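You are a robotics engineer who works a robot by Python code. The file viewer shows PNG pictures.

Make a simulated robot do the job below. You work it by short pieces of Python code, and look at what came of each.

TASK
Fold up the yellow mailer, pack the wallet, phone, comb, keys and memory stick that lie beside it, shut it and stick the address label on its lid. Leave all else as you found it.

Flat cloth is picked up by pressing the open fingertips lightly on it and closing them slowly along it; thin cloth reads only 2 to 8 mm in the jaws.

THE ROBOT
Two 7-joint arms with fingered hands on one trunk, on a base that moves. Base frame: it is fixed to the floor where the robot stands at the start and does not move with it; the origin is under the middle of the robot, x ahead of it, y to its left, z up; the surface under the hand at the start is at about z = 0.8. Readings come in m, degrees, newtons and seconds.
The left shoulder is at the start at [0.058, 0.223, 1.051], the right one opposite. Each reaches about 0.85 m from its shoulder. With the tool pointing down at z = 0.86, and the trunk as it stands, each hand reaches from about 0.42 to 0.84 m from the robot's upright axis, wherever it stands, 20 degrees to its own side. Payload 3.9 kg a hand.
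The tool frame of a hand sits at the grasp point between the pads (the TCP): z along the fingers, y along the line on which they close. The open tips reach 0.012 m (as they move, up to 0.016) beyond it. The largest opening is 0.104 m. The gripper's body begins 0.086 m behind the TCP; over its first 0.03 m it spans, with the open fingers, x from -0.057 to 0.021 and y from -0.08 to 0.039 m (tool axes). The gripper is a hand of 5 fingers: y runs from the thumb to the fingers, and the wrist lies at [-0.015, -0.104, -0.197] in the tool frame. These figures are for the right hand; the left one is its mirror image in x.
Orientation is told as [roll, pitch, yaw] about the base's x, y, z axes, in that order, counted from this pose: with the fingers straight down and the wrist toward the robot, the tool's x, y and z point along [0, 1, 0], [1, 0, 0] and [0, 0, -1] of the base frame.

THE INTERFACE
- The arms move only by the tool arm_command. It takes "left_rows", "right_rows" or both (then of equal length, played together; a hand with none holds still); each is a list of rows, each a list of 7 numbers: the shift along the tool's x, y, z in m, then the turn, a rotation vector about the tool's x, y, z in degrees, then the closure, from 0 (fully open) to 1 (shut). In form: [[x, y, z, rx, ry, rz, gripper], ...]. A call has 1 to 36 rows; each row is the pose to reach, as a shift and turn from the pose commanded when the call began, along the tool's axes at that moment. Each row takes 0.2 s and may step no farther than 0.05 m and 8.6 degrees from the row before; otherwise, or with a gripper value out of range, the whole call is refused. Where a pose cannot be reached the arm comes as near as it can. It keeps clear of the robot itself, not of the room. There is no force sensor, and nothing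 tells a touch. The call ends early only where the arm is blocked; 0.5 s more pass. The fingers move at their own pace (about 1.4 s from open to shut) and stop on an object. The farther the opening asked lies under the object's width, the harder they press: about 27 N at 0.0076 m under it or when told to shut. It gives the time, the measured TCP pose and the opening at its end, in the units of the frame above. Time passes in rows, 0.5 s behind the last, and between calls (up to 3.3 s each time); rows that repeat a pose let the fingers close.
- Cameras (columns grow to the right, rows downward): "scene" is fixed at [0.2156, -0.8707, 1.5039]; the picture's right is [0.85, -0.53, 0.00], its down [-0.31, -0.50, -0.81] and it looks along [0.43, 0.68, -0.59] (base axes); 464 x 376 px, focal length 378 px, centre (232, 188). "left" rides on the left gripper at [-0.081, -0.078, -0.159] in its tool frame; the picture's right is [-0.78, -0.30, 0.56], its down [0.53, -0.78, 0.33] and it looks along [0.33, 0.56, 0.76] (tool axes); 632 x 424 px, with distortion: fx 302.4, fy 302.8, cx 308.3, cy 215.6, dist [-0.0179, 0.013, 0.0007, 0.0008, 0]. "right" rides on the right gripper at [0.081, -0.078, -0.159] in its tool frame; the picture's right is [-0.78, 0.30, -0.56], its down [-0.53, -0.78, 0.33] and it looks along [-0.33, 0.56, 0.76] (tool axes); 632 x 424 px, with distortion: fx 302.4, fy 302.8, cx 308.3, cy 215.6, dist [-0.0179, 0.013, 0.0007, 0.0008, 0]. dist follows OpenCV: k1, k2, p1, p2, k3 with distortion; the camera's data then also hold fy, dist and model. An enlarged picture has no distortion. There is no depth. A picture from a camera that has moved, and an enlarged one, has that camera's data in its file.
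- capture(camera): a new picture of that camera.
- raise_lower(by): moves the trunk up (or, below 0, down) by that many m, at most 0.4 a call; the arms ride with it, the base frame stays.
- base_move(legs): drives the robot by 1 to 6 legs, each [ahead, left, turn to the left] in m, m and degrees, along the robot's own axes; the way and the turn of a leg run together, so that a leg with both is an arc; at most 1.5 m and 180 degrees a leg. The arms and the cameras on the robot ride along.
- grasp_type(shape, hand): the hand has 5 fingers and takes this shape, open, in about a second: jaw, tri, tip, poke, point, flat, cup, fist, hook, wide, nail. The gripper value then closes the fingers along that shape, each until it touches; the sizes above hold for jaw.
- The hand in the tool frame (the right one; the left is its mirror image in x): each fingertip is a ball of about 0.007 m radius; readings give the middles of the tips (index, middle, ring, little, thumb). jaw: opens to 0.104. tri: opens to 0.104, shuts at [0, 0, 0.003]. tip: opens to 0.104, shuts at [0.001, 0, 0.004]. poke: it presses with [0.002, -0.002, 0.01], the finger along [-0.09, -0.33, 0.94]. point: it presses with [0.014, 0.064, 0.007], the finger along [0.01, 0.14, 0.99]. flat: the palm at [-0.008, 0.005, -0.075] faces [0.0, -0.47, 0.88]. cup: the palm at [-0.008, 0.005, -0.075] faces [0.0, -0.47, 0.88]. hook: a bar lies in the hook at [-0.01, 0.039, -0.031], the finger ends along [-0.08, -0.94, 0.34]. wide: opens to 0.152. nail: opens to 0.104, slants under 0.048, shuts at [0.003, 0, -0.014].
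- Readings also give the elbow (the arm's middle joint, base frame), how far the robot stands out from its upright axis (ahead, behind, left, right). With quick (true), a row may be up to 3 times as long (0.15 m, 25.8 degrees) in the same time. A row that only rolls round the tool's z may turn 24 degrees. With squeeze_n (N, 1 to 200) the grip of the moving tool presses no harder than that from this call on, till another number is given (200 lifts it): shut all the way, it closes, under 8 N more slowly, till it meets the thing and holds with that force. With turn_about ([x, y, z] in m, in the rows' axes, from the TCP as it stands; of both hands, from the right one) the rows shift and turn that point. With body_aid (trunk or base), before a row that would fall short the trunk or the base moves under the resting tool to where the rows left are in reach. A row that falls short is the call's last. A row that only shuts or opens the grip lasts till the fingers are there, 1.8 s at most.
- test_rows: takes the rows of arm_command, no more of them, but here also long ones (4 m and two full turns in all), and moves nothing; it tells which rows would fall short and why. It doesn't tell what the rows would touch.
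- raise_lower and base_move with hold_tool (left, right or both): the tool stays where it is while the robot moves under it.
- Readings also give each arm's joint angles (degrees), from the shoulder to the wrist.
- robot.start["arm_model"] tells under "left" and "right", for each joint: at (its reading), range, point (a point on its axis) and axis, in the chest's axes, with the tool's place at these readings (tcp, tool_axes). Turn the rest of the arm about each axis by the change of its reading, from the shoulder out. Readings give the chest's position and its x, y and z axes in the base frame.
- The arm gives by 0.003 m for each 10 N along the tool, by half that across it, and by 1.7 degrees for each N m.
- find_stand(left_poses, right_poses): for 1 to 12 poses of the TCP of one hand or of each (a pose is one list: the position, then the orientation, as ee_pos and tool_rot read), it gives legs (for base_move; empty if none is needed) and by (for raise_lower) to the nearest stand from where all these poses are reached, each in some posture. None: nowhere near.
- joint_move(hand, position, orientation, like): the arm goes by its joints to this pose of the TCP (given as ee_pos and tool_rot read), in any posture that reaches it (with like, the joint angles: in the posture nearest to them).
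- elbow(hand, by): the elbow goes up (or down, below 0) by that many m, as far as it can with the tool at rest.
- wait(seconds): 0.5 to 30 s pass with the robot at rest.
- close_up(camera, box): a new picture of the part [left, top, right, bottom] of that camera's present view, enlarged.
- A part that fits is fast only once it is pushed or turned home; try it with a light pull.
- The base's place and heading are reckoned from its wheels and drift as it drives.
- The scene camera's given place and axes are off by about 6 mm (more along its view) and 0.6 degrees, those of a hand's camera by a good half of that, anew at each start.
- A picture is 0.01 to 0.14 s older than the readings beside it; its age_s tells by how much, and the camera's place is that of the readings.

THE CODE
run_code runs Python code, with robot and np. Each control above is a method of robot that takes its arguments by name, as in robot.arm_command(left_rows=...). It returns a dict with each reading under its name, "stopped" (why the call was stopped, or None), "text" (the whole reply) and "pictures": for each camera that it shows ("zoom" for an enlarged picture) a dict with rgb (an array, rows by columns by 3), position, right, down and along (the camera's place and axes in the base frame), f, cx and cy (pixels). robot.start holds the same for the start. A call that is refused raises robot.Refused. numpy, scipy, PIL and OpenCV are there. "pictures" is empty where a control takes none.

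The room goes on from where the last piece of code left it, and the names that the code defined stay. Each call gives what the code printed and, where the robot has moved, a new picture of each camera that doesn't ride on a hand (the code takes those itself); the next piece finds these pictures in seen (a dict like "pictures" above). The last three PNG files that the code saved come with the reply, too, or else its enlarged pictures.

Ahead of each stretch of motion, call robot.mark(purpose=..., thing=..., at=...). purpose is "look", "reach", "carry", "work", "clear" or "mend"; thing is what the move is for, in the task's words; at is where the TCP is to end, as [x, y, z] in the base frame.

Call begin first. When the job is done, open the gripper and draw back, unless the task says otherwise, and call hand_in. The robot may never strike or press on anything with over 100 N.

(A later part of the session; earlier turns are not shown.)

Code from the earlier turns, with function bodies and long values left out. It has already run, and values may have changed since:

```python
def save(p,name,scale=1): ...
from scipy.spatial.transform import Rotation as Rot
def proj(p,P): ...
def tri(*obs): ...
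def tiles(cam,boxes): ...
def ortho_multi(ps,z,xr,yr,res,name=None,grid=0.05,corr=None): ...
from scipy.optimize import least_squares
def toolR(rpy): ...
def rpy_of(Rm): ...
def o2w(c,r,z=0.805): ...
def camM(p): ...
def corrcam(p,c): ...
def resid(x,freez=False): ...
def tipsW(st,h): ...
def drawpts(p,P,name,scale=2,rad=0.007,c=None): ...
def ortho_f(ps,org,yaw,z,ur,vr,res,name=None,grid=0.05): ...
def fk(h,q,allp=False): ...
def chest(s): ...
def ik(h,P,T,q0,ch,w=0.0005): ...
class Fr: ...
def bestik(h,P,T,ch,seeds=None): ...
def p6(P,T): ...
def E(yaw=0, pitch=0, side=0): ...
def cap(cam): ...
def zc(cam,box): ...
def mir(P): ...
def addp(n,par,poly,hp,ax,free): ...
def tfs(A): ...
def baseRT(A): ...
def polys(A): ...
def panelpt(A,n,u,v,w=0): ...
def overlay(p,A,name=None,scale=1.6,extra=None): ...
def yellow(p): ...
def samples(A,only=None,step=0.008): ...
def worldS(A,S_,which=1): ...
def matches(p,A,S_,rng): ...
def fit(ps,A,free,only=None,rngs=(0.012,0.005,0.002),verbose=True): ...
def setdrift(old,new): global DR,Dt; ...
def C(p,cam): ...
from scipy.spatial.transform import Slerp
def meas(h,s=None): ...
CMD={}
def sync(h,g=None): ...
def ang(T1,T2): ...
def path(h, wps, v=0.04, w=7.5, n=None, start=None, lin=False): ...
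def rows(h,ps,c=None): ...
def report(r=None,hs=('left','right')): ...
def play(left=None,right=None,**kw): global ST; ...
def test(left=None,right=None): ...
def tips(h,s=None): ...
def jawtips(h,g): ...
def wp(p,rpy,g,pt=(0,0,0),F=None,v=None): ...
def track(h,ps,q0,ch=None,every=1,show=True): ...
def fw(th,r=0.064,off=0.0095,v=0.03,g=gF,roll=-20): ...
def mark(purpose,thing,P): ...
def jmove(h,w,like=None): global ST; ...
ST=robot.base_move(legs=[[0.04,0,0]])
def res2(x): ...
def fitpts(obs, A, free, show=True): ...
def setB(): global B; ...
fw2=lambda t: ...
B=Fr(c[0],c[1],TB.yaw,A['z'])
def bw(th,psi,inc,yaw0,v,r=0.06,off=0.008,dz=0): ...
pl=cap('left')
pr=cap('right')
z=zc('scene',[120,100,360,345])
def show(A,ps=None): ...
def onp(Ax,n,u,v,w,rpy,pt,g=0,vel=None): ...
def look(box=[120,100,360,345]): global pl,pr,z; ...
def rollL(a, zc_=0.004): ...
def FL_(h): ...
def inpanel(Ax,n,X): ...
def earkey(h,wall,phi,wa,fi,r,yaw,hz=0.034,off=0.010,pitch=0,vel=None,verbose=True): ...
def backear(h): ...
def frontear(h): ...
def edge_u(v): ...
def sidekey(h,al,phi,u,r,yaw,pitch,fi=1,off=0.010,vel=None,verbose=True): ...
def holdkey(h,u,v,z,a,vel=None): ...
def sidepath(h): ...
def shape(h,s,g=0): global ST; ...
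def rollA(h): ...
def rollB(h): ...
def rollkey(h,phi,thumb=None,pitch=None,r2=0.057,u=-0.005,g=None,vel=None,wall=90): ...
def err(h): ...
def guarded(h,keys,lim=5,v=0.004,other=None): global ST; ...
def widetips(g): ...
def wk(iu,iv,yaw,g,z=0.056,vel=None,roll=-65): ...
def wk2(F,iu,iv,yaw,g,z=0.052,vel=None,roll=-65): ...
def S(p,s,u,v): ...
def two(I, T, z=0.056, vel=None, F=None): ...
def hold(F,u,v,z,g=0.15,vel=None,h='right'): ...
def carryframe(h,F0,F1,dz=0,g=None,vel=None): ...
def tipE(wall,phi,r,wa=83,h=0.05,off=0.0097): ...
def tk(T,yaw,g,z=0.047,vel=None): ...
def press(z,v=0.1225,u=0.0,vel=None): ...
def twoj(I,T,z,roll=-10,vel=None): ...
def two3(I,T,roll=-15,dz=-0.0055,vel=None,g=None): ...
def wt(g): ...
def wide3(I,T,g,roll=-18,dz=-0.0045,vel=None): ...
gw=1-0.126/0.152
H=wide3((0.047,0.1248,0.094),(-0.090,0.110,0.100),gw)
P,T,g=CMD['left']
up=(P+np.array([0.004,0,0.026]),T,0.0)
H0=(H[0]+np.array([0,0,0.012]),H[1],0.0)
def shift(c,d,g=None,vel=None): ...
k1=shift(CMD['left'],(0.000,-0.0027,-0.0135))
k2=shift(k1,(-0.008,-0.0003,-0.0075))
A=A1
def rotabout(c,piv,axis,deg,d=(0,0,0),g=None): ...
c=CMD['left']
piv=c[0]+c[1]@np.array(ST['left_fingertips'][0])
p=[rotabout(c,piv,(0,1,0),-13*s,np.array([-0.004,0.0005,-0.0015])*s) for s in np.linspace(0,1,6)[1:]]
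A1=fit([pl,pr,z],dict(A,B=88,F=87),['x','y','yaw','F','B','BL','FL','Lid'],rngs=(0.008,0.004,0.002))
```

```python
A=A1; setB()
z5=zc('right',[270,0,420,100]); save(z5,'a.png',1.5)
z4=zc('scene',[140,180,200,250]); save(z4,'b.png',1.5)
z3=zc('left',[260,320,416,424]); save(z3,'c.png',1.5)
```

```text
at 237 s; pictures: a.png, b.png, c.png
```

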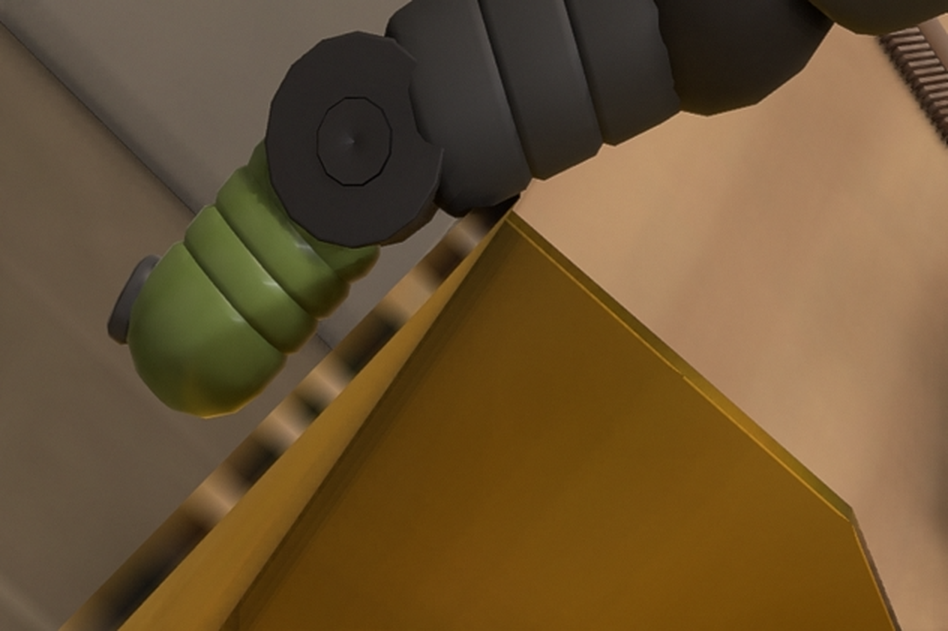

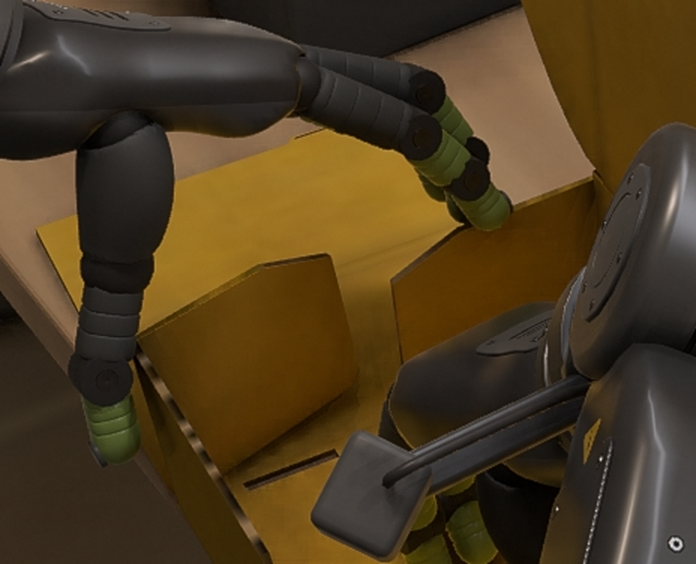

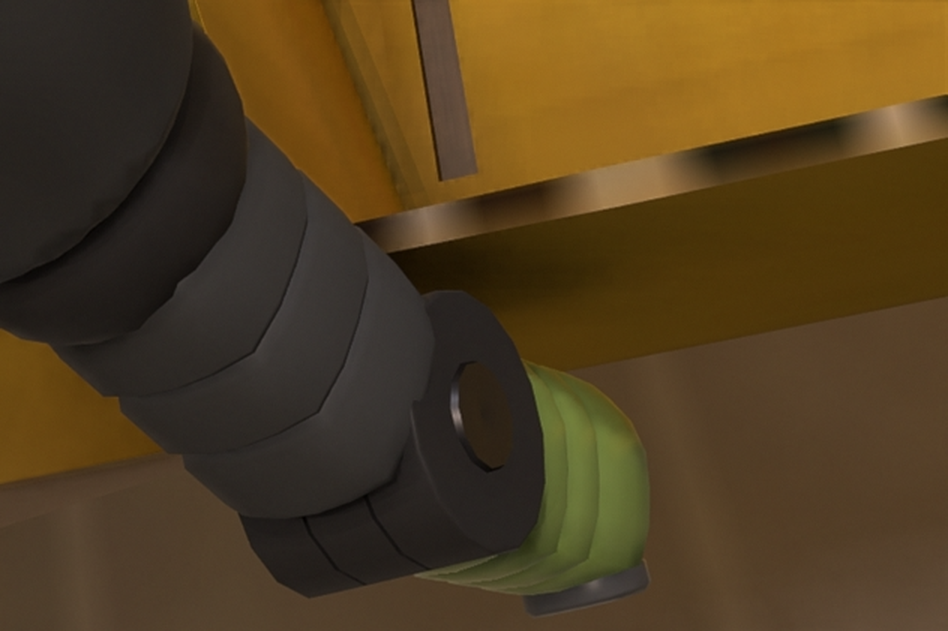

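```python
c=CMD['left']; piv=c[0]+c[1]@np.array(ST['left_fingertips'][0])
p=[rotabout(rotabout(c,piv,(0,1,0),-1.5*s),piv,(0,0,1),7.5*s,(0,0.0005*s,0)) for s in np.linspace(0,1,5)[1:]]
r=play(p)
look(); A1=fit([pl,pr,z],dict(A,B=90,F=89),['x','y','yaw','F','B','BL','FL','Lid'],rngs=(0.006,0.004,0.002)); show(A1); print(B.b(tips('left')))
```

```text
["left joints allow a turn about the tool's z of: [70.0, -60.0]"]
t 238.8
left box [-0.0276  0.1094  0.0547] rpy [-21.  -11.5  16.4] err mm [1.6 1.5 5.7] deg 1.2 gap 0.1264 q [  8.  28. -33. 130.   0. -72.  61.]
right box [-0.0119  0.0083  0.0106] rpy [-0.3 -0.1 97.9] err mm [2.2 2.  6.6] deg 0.4 gap 0.0645 q [  37.   14.  -43.   91. -118.   82.  134.]
{'x': 0.5024, 'y': -0.2701, 'yaw': -1.8047, 'F': 87.6648, 'B': 91.0971, 'BL': 85.9183, 'FL': 75.7085, 'Lid': 0.6331} n 263 med mm 0.45
[[ 0.0365  0.1235  0.0749]
 [ 0.0354  0.1398  0.0673]
 [ 0.0319  0.1569  0.0658]
 [ 0.0187  0.1757  0.0776]
 [-0.095   0.0915  0.0454]]
at 239 s; pictures: scene, a.png, b.png, c.png
```

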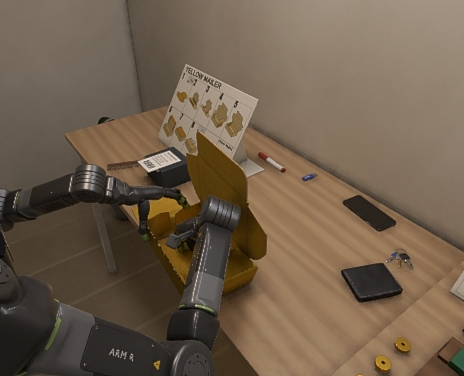

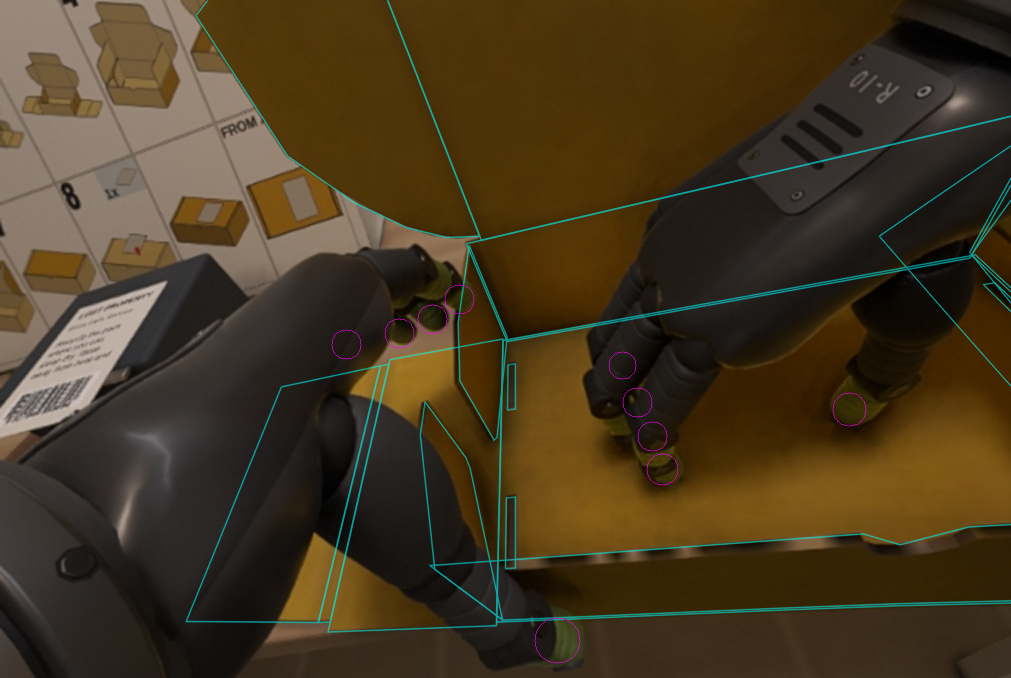

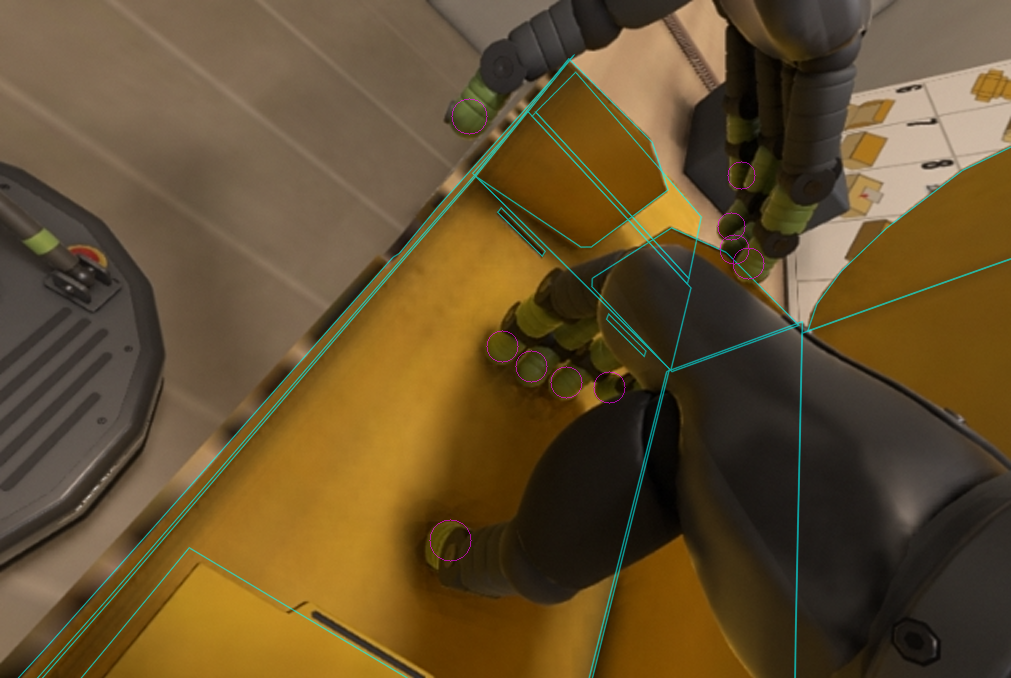

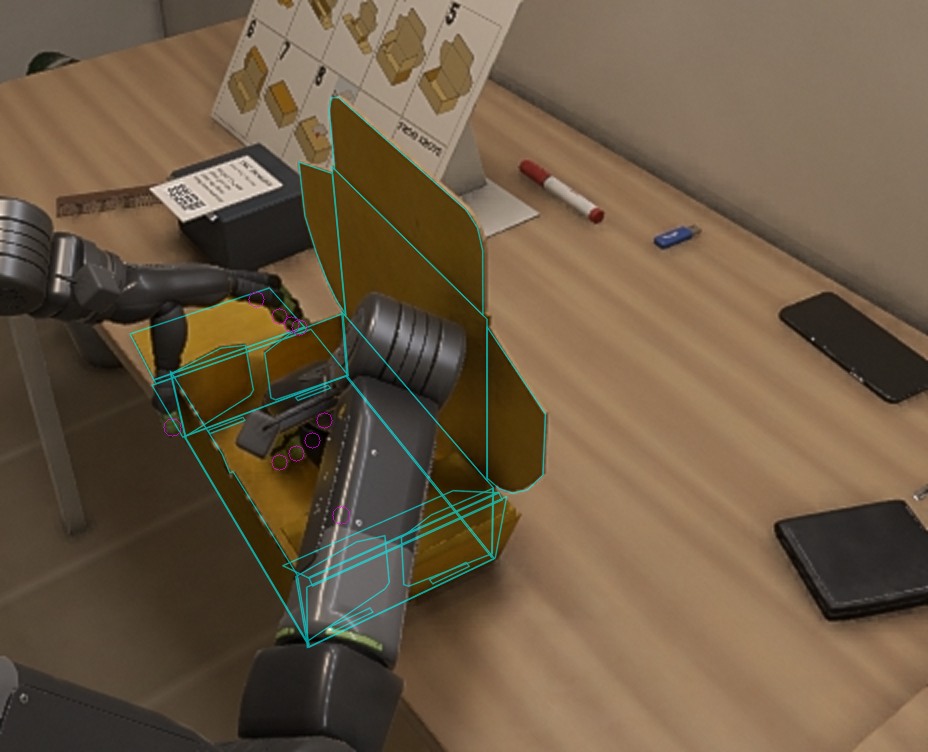

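```python
A=A1; setB()
z4=zc('scene',[190,230,280,315]); 
z3=zc('left',[500,40,632,260])
A2=fitpts([(z,2,(520,516),'SR',0.08,-0.2035),(pr,1.6,(199,563),'IR',-0.073,-0.286)],dict(A,SR=78,MR=60,IR=60),['SR','MR','IR'])
overlay(z4,A2,'a.png',1.5); overlay(z3,A2,'b.png',1.5); overlay(pr,A2,'c.png')
print(B.b(panelpt(A2,'IR',0,-0.286)),B.b(panelpt(A2,'SR',0,-0.2035)))
```

```text
{'SR': 68.5335, 'MR': 38.3351, 'IR': 73.7671} res mm [-0.3  0.2  0.  -0. ]
[-0.     -0.0756  0.0765] [-0.     -0.153   0.0725]
at 239 s; pictures: a.png, b.png, c.png
```

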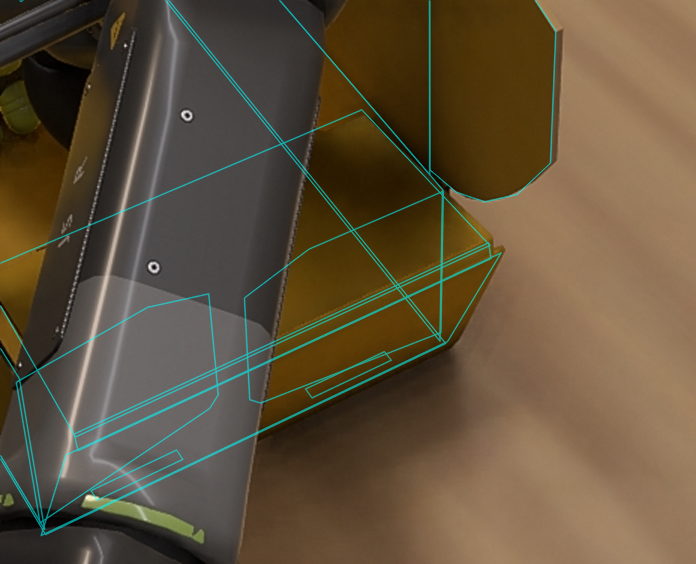

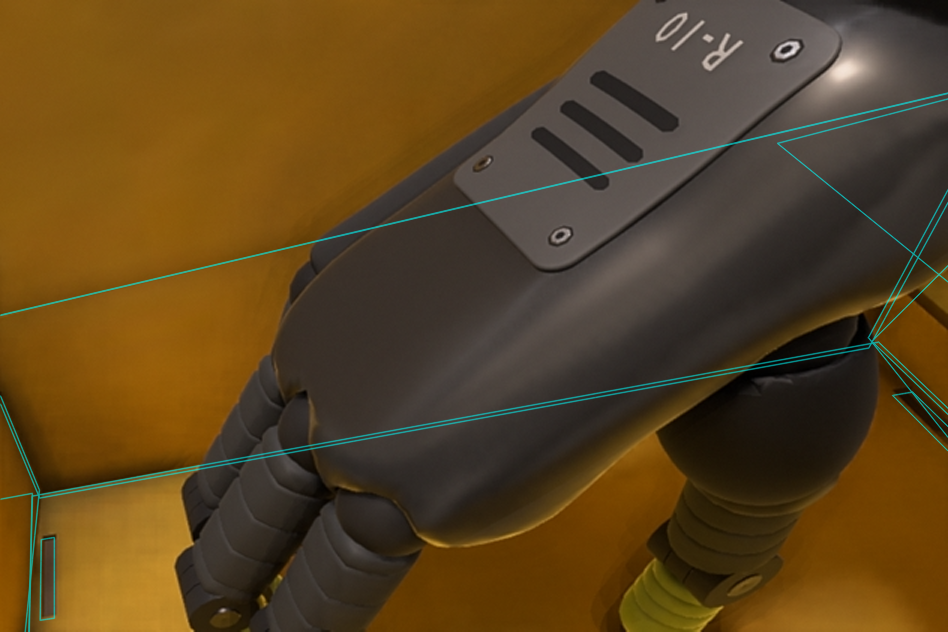

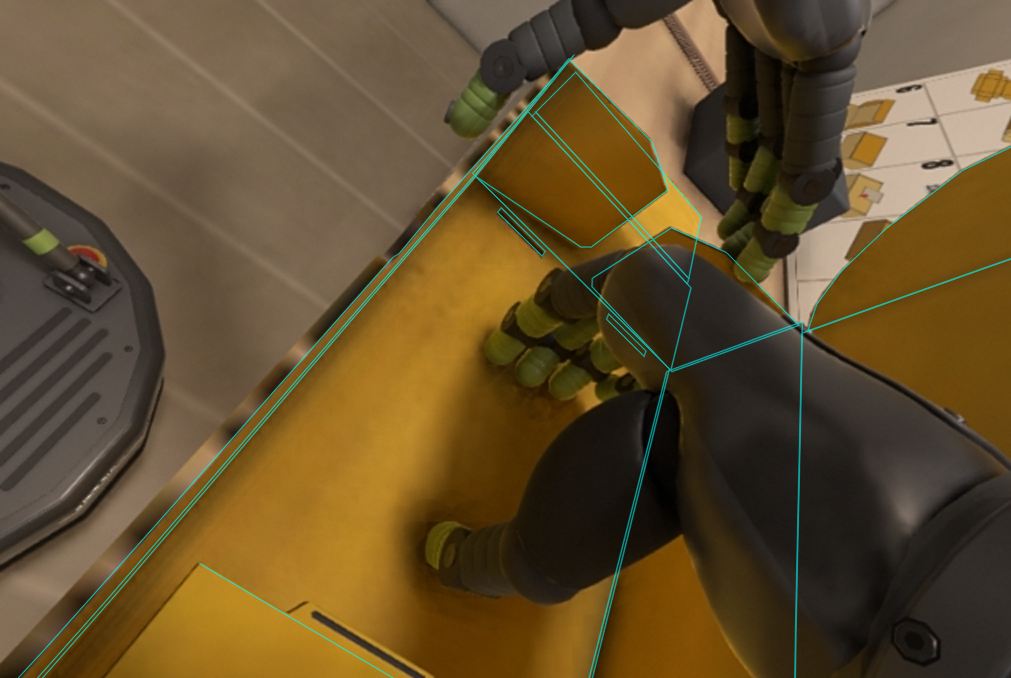

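```python
A=dict(A,SR=A2['SR'],MR=A2['MR'],IR=A2['IR'])
K80=rollkey('right',80,(-0.139,0.060)); print(rpy_of(B.R.T@K80[1]))
R1=shift(CMD['right'],(0.003,-0.004,0.105),g=K80[2]); R1=(R1[0],Slerp([0,1],Rot.from_matrix([R1[1],K80[1]]))(0.25).as_matrix(),R1[2])
R2=shift(K80,(0,-0.030,0.050)); R3=shift(K80,(0,-0.031,0.003),vel=0.025); R4=K80+(0.008,)
p=path('right',[R1,R2,R3,R4],v=0.035)
for k in p: print(B.b(k[0]+jawtips('right',k[2])@k[1].T)[[1,4]].round(3).tolist())
q=track('right',p,ST['right_joint angles'],every=4); test(None,p)
```

```text
phi 80 finger [-0.0665  0.1014] g 0.34
[ -0.    -29.725  90.   ]
[[-0.007, 0.048, 0.047], [-0.007, -0.035, 0.045]]
[[-0.006, 0.047, 0.086], [-0.007, -0.037, 0.08]]
[[-0.005, 0.045, 0.11], [-0.006, -0.039, 0.101]]
[[-0.002, 0.025, 0.124], [-0.006, -0.058, 0.107]]
[[0.001, -0.021, 0.136], [-0.005, -0.102, 0.111]]
[[0.004, -0.069, 0.145], [-0.005, -0.147, 0.113]]
[[0.006, -0.096, 0.151], [-0.005, -0.17, 0.112]]
[[0.006, -0.097, 0.131], [-0.005, -0.171, 0.091]]
[[0.006, -0.097, 0.105], [-0.005, -0.171, 0.065]]
[[0.006, -0.095, 0.103], [-0.005, -0.169, 0.063]]
[[0.006, -0.089, 0.102], [-0.005, -0.162, 0.062]]
[[0.006, -0.079, 0.102], [-0.005, -0.152, 0.062]]
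[[0.006, -0.066, 0.101], [-0.005, -0.14, 0.061]]
0 [  39.   15.  -40.   94. -116.   84.  137.] err 0.000 0.0 margin 31 elbow [-0.18 -0.31  0.14] wrist [ 0.02 -0.1   0.24]
4 [ 33.  24. -23. 104. -99.  85. 135.] err 0.000 0.0 margin 30 elbow [-0.2  -0.37  0.14] wrist [ 0.01 -0.22  0.28]
8 [ 19.  28.  -9.  99. -87.  82. 117.] err 0.000 0.0 margin 33 elbow [-0.27 -0.41  0.11] wrist [ 0.01 -0.32  0.21]
12 [ 20.  25. -12.  99. -90.  80. 119.] err 0.000 0.0 margin 35 elbow [-0.26 -0.39  0.11] wrist [ 0.01 -0.29  0.2 ]
13 rows: every row is in reach
right fingertips at the last pose, as now bent (base frame): [[0.491, -0.337, 0.906], [0.508, -0.339, 0.906], [0.525, -0.34, 0.91], [0.538, -0.345, 0.922], [0.495, -0.409, 0.866]]
at 239 s; pictures: scene
```

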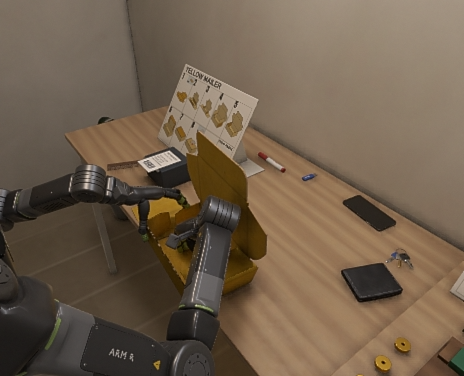

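```python
mark('work','mailer',R4[0])
r=play(right=p)
look(); A1=fit([pl,pr,z],dict(A,SR=88,MR=42,IR=72),['x','y','yaw','F','B','BL','FL','Lid','SR','IR'],rngs=(0.006,0.004,0.002)); show(A1); print(B.b(tips('left'))[[0,4]],B.b(tips('right')))
```

```text
["right joints allow a turn about the tool's z of: [60.0, -360.0]"]
t 242.8
left box [-0.0273  0.1087  0.0549] rpy [-20.9 -11.5  16.5] err mm [1.9 0.6 5.9] deg 1.1 gap 0.1272 q [  8.  28. -33. 130.   0. -72.  61.]
right box [-0.0044 -0.1043  0.0869] rpy [  0.3 -29.6  89.5] err mm [0.6 0.  2.5] deg 0.5 gap 0.0698 q [ 20.  27. -12. 101. -89.  79. 120.]
{'x': 0.5026, 'y': -0.27, 'yaw': -2.1407, 'F': 86.8187, 'B': 90.5162, 'BL': 83.7966, 'FL': 75.4559, 'Lid': 0.8124, 'SR': 82.895, 'IR': 71.4711} n 345 med mm 0.65
[[ 0.0386  0.1234  0.0742]
 [-0.0956  0.0906  0.0452]] [[-0.0095 -0.0664  0.1032]
 [ 0.0071 -0.0662  0.1036]
 [ 0.024  -0.0691  0.1075]
 [ 0.0382 -0.0737  0.1194]
 [-0.0051 -0.1408  0.0634]]
at 243 s; pictures: scene, a.png, b.png, c.png
```

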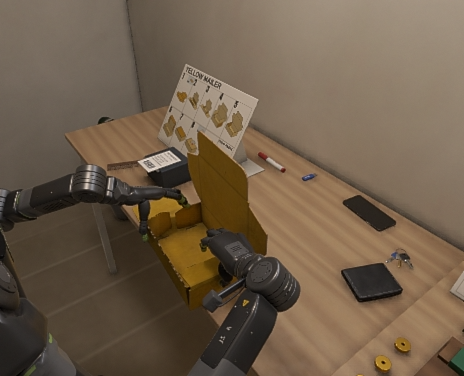

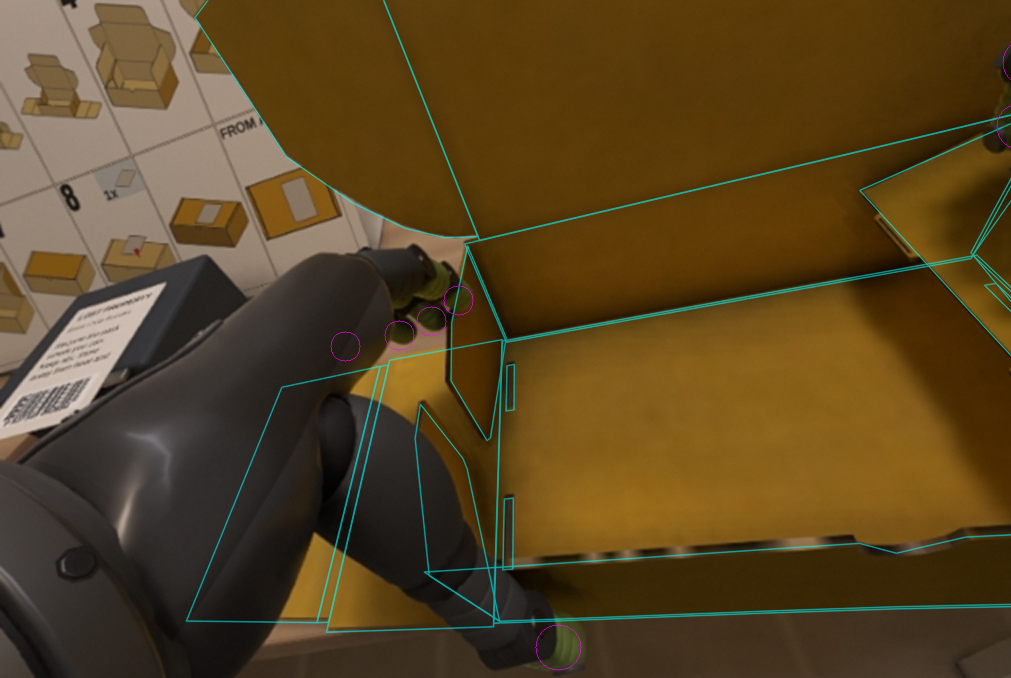

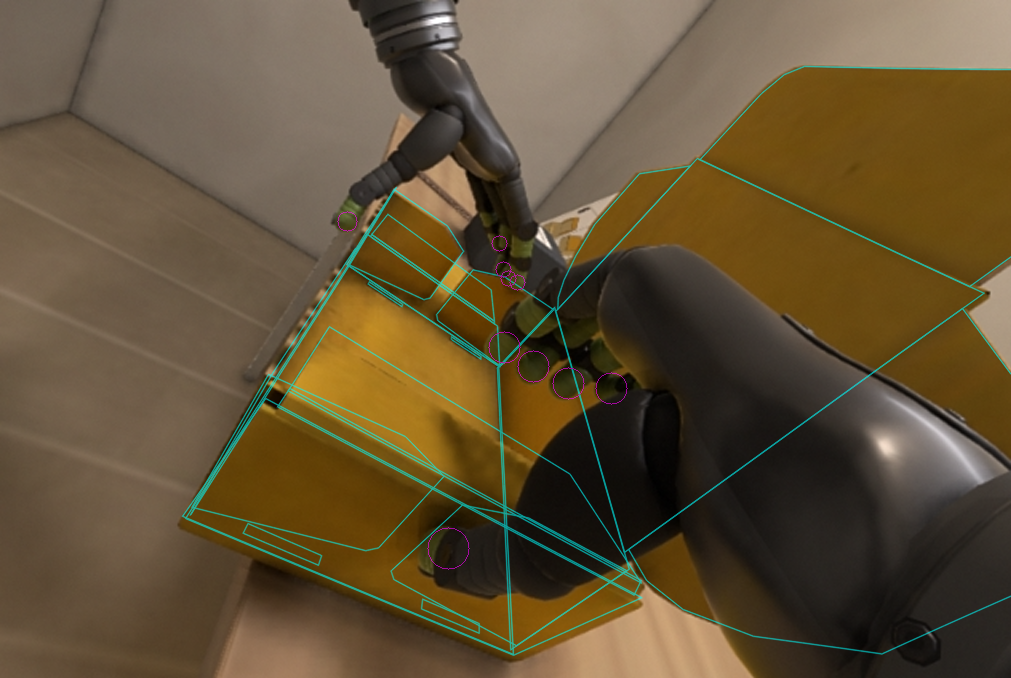

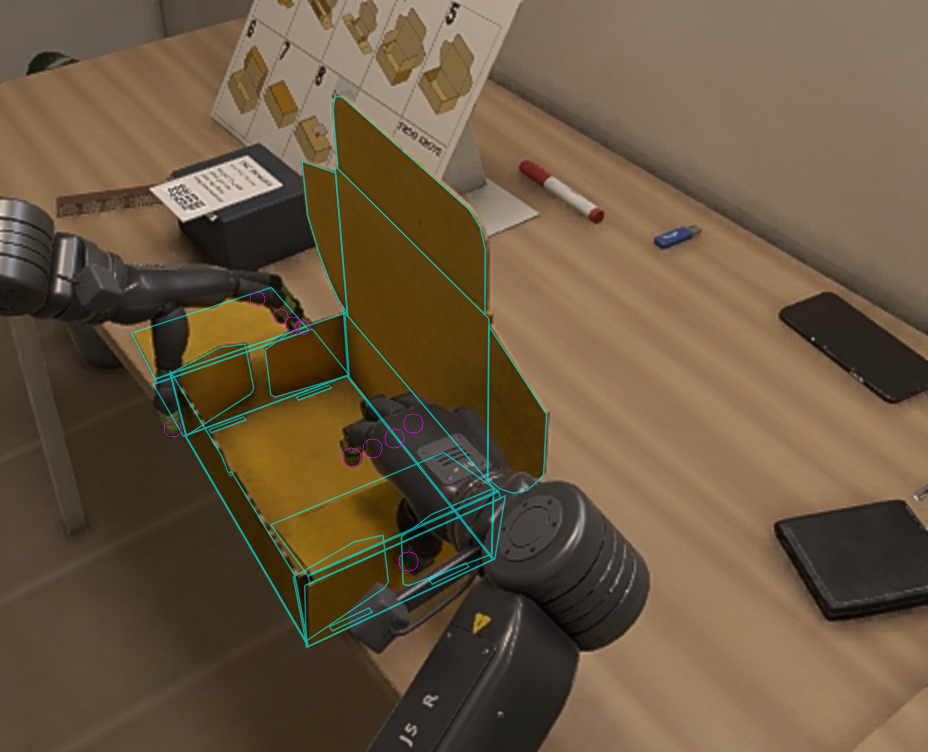

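```python
A=dict(A1,F=87.5); setB()
ks=[rollkey('right',105,(-0.137,0.050)),rollkey('right',130,(-0.137,0.041)),rollkey('right',152,(-0.137,0.034))]
p=path('right',ks,v=0.012,w=6); print(len(p))
r=play(right=p)
ok=np.linalg.norm(err('right'))<6 and not r['stopped']
if ok:
    ok=guarded('right',[rollkey('right',168,(-0.136,0.028)),wp((-0.005,-0.1225,0.027),(0,0,90),1.0)],lim=6,v=0.005)
look(); print(ST['right_fingertips'])
z2=zc('right',[130,130,430,380]); save(z2,'a.png',1.5)
save(pl,'b.png',1.6); save(z,'c.png',2)
```

```text
phi 105 finger [-0.0626  0.0756] g 0.39
phi 130 finger [-0.0698  0.0507] g 0.49
phi 152 finger [-0.0841  0.0332] g 0.64
6
["right joints allow a turn about the tool's z of: [50.0, -330.0]"]
t 245.3
left box [-0.0282  0.109   0.0533] rpy [-20.9 -11.1  16.9] err mm [1.9 1.3 4.3] deg 0.9 gap 0.1272 q [  8.  28. -33. 130.   1. -73.  61.]
right box [-0.0052 -0.1094  0.0385] rpy [ 0.2  0.9 89.8] err mm [-0.2  0.6  0.9] deg 0.3 gap 0.0365 q [  31.   28.  -30.  103. -114.   87.  137.]
phi 168 finger [-0.098   0.0245] g 0.78
t 246.2 tcp [-0.0038 -0.1165  0.0313] err [ 1.2 -0.4  1.1] gap 0.0271 mid tip [ 0.008  -0.0932  0.0254] thumb [-0.0045 -0.1334  0.0305]
t 247.3 tcp [-0.0038 -0.1222  0.0287] err [1.2 0.3 1.7] gap 0.0173 mid tip [ 0.0076 -0.1084  0.0257] thumb [-0.0042 -0.1293  0.0293]
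[[0.0061, 0.0132, 0.0028], [-0.0113, 0.0139, 0.003], [-0.0272, 0.0141, 0.0], [-0.0415, 0.0143, -0.012], [0.0003, -0.0071, -0.0006]]
at 247 s; pictures: scene, a.png, b.png, c.png
```

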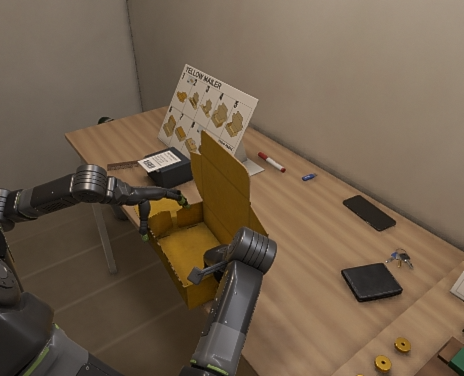

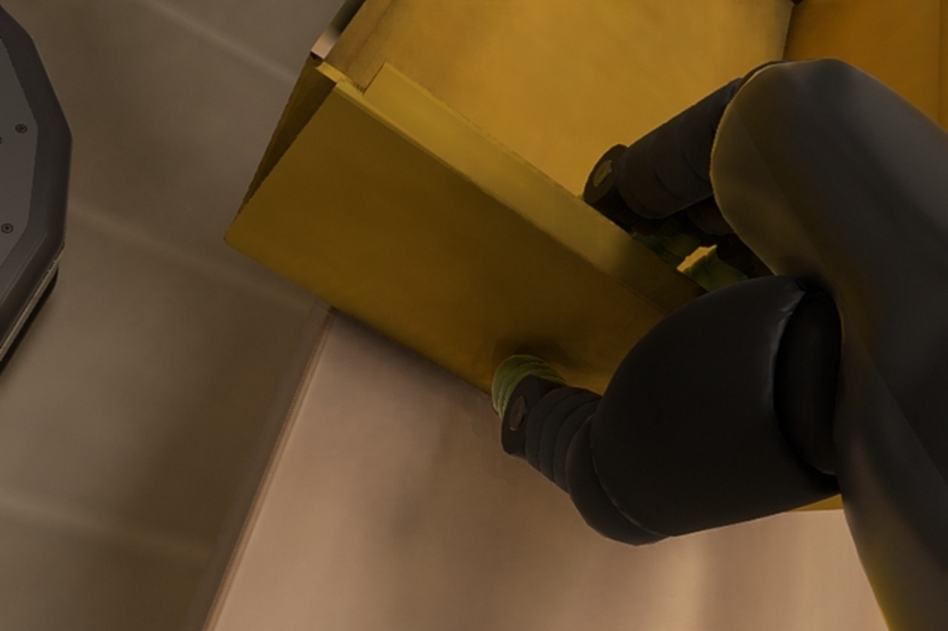

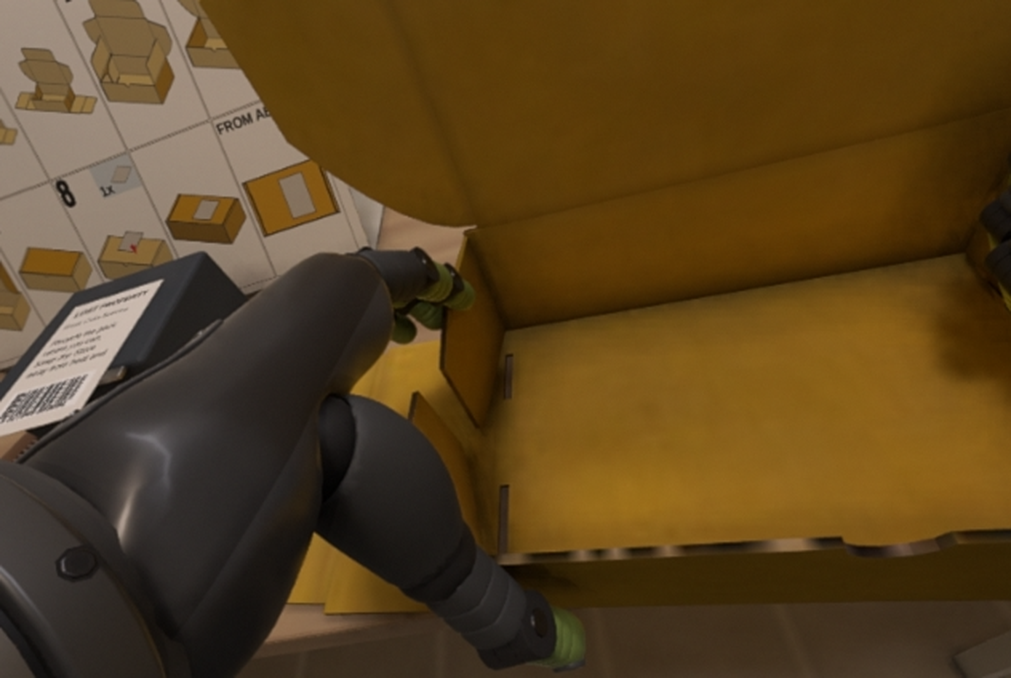

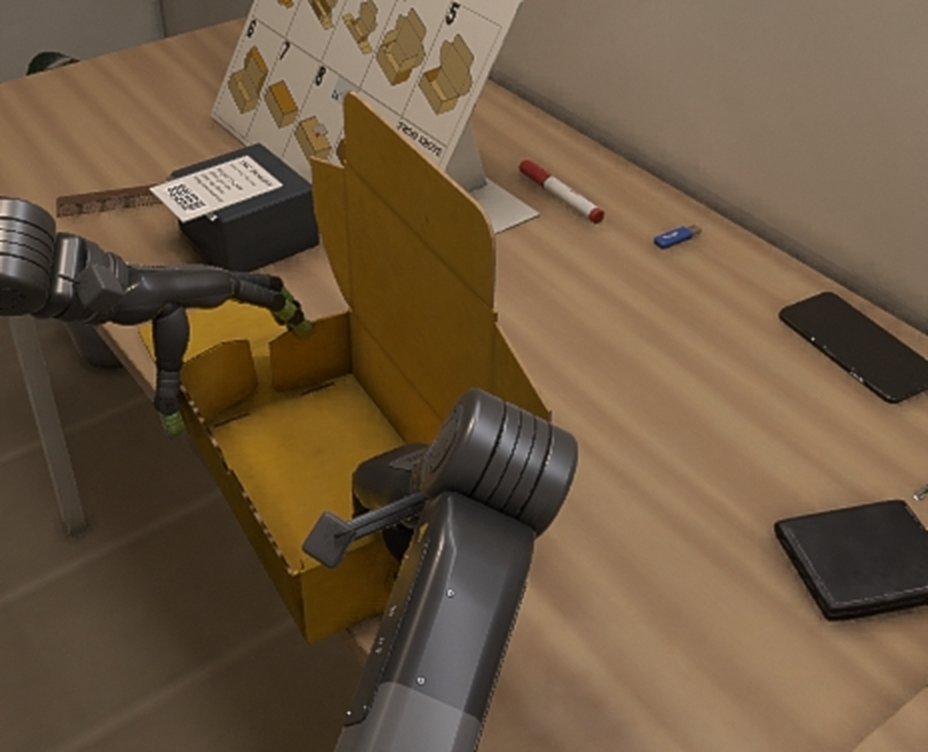

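```python
A1=fit([pl,pr,z],dict(A,x=A['x']+0.004,yaw=A['yaw']-1.5,F=85,B=89,SR=90,MR=88,IR=90,BL=80),['x','y','yaw','F','B','BL','FL','Lid','SR'],rngs=(0.008,0.004,0.002))
z4=zc('right',[170,140,290,240]); overlay(z4,A1,'a.png',1.5)
z3=zc('left',[560,90,632,230]); save(z3,'b.png',1.5)
z5=zc('scene',[180,250,250,315]); save(z5,'c.png',1.5)
```

```text
{'x': 0.5051, 'y': -0.2687, 'yaw': -3.1576, 'F': 85.5503, 'B': 90.2253, 'BL': 82.8662, 'FL': 74.8232, 'Lid': -0.0076, 'SR': 86.8187} n 273 med mm 0.78
at 247 s; pictures: a.png, b.png, c.png
```

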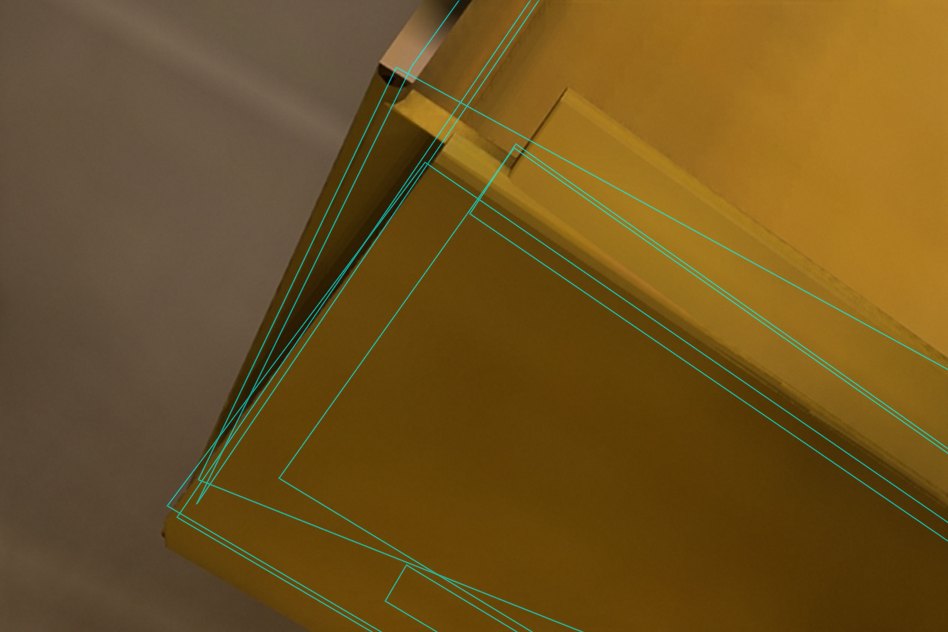

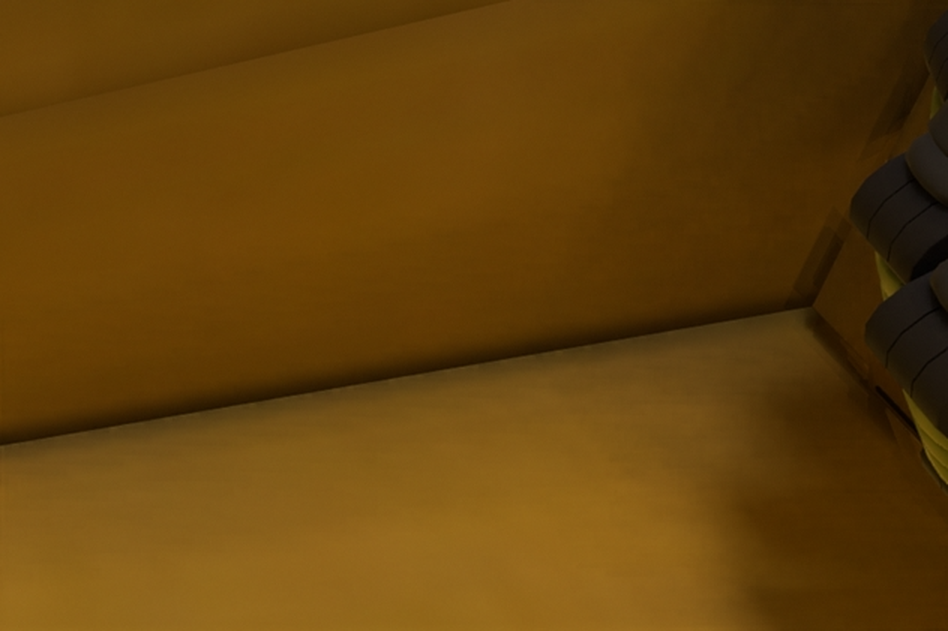

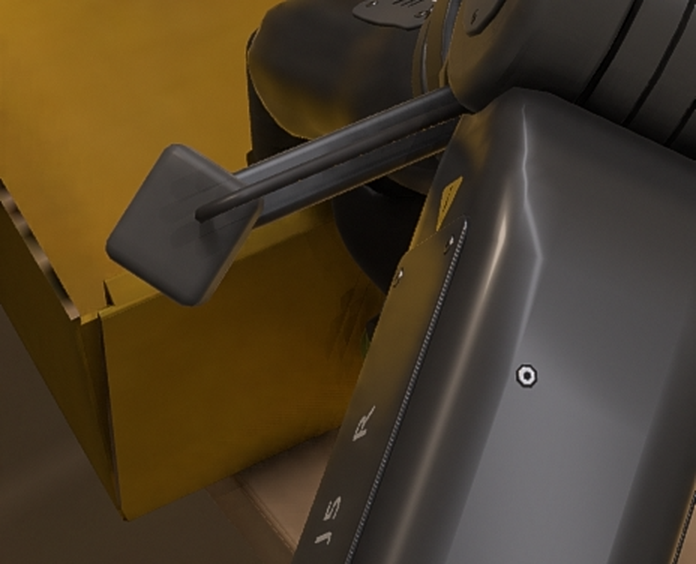

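```python
A=dict(A1,SR=90,MR=80,IR=100); setB()
def camview(h,k,pts):
    pos={'left':[-0.081,-0.078,-0.159],'right':[0.081,-0.078,-0.159]}[h]; s=1 if h=='left' else -1
    rt=np.array([-0.78,-0.30*s,0.56*s]); dn=np.array([0.53*s,-0.78,0.33]); al=np.array([0.33*s,0.56,0.76])
    p=dict(position=k[0]+k[1]@pos,right=k[1]@rt,down=k[1]@dn,along=k[1]@al,f=302.4,cx=308.3,cy=215.6)
    return np.round(B.b(p['position']),3),np.round(proj(p,np.array([B.w(x) for x in pts]))).tolist()
pts=[(-0.04,-0.118,0),(0.04,-0.118,0),(0,-0.12,0.08),(0,-0.118,0.03)]
print(camview('left',CMD['left'],pts))
for rpy,pos in [((-21,-11,0),(-0.03,0.12,0.10)),((-20,-15,-15),(-0.04,0.14,0.11)),((-10,-20,-30),(-0.06,0.17,0.11)),((0,-20,-42),(-0.08,0.2,0.10)),((0,-20,-42),(-0.16,0.25,0.0))]:
    print(rpy,camview('left',wp(pos,rpy,0),pts))
sp=sidepath('left'); print([B.b(k[0]).round(3).tolist() for k in sp]); print([round(edge_u(v),3) for v in(-0.125,0,0.125,0.2,0.286)])
```

```text
(array([-0.132,  0.052,  0.209]), [[734.0, 278.0], [636.0, 178.0], [786.0, 109.0], [708.0, 188.0]])
(-21, -11, 0) (array([-0.14 ,  0.101,  0.259]), [[622.0, 235.0], [544.0, 177.0], [619.0, 128.0], [591.0, 179.0]])
(-20, -15, -15) (array([-0.163,  0.15 ,  0.261]), [[563.0, 187.0], [491.0, 158.0], [538.0, 103.0], [528.0, 148.0]])
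(-10, -20, -30) (array([-0.2  ,  0.191,  0.244]), [[525.0, 126.0], [457.0, 124.0], [478.0, 62.0], [484.0, 103.0]])
(0, -20, -42) (array([-0.229,  0.225,  0.223]), [[480.0, 75.0], [421.0, 90.0], [422.0, 28.0], [439.0, 64.0]])
(0, -20, -42) (array([-0.309,  0.275,  0.123]), [[403.0, 2.0], [359.0, 27.0], [348.0, -44.0], [368.0, -5.0]])
[[-0.146, 0.249, -0.072], [-0.142, 0.256, -0.052], [-0.115, 0.274, -0.026], [-0.062, 0.286, 0.016], [-0.019, 0.264, 0.06], [-0.01, 0.215, 0.078]]
[np.float64(-0.048), np.float64(-0.063), np.float64(-0.078), np.float64(-0.087), np.float64(-0.098)]
at 247 s; pictures: none, as the robot has not moved
```

```python
k1=shift(CMD['left'],(-0.002,0.002,0.035)); k2=wp((-0.04,0.14,0.115),(-20,-15,-15),CMD['left'][2])
mark('clear','mailer',k2[0])
r=play(path('left',[k1,k2],v=0.02,w=7))
look(); A1=fit([pl,pr,z],A,['x','y','yaw','F','B','BL','FL','Lid'],rngs=(0.006,0.004,0.002))
z3=zc('left',[450,95,630,235]); save(z3,'a.png',1.5)
z4=zc('left',[520,140,625,215]); save(z4,'b.png',1.5); overlay(pl,A1,'c.png')
```

```text
["left joints allow a turn about the tool's z of: [210.0, -70.0]"]
t 249.3
left box [-0.0386  0.1387  0.1193] rpy [-20.5 -16.  -14.8] err mm [ 1.4 -1.3  4.3] deg 1.1 gap 0.1255 q [ 16.  52. -25. 128.  52. -51.  29.]
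right box [-0.0047 -0.1248  0.0275] rpy [ 0.   0.2 90.5] err mm [ 0.5 -0.7  0.5] deg 0.6 gap 0.0101 q [  29.   29.  -28.  103. -113.   86.  134.]
{'x': 0.5059, 'y': -0.2692, 'yaw': -4.0433, 'F': 83.9121, 'B': 89.9033, 'BL': 83.4808, 'FL': 77.9169, 'Lid': 0.3266} n 328 med mm 0.76
at 249 s; pictures: scene, a.png, b.png, c.png
```

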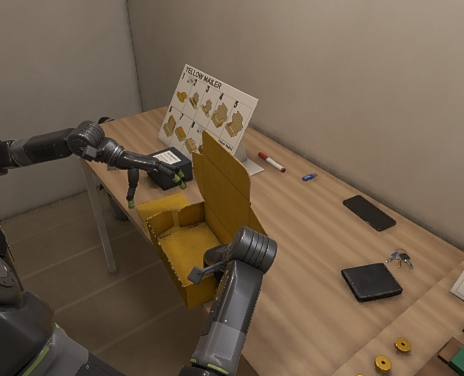

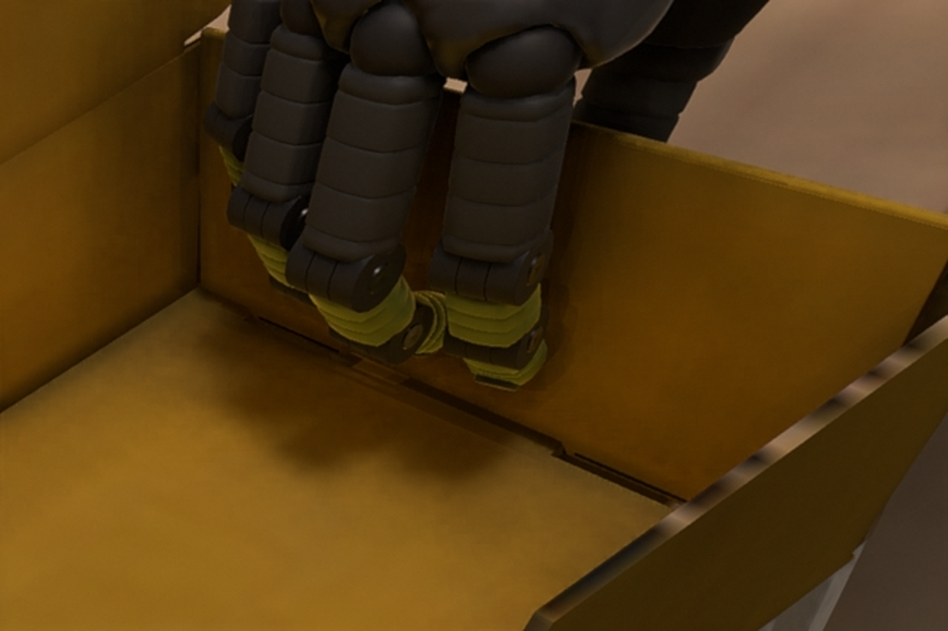

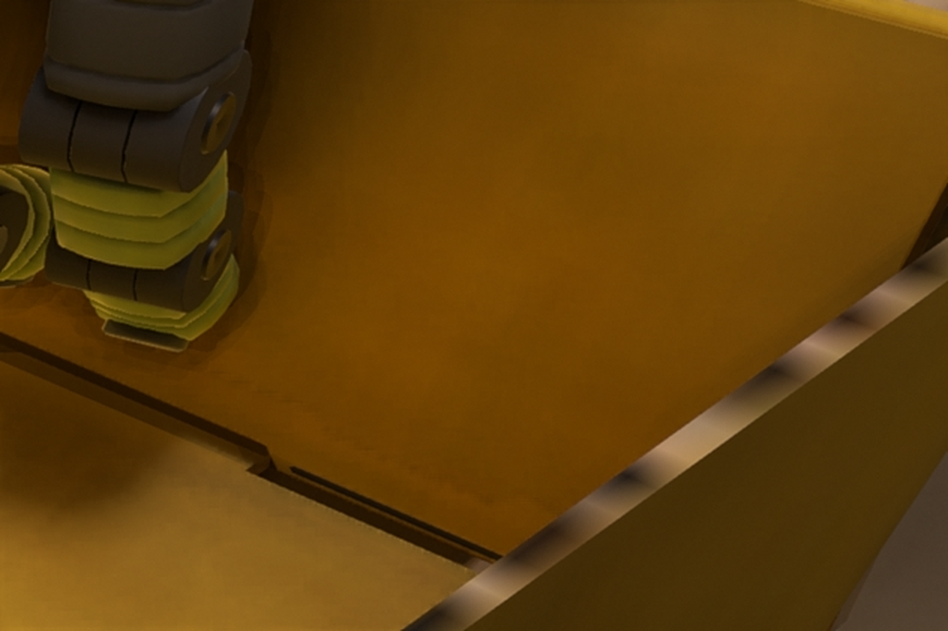

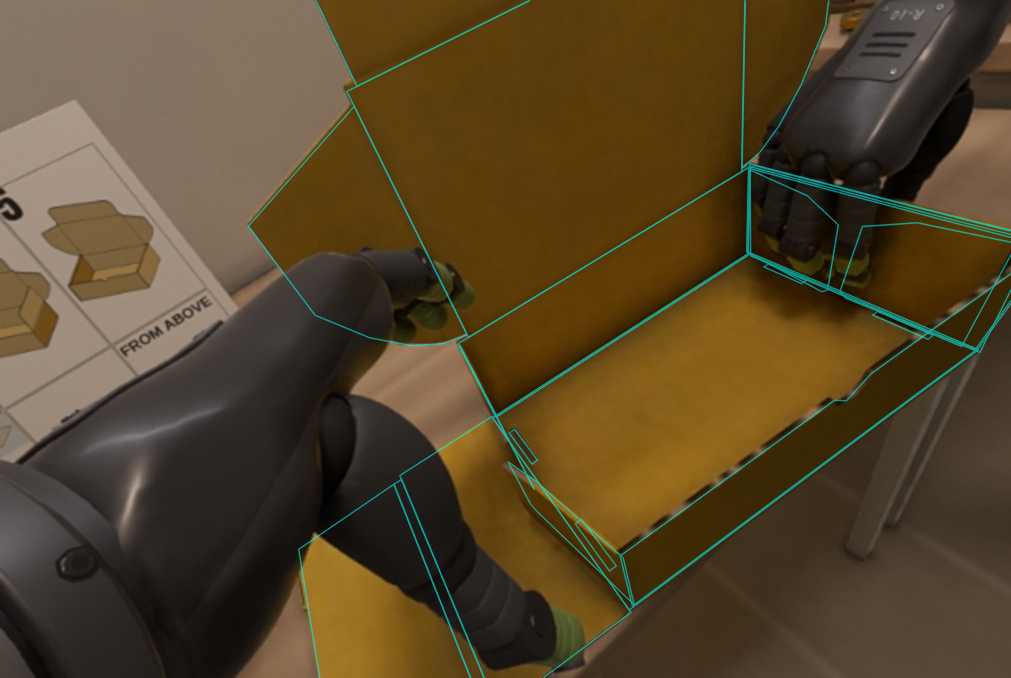

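```python
A=A1; setB()
z4=zc('right',[190,125,295,195]); save(z4,'a.png',1.5)
z3=zc('left',[570,110,632,180]); save(z3,'b.png',1.5)
z5=zc('left',[440,85,510,135]); save(z5,'c.png',1.5); print(ST['right_fingertips'])
```

```text
[[0.0092, 0.0113, 0.0033], [-0.0101, 0.012, 0.0036], [-0.0265, 0.0121, 0.0004], [-0.0418, 0.0125, -0.0124], [0.0016, -0.0066, 0.0016]]
at 249 s; pictures: a.png, b.png, c.png
```

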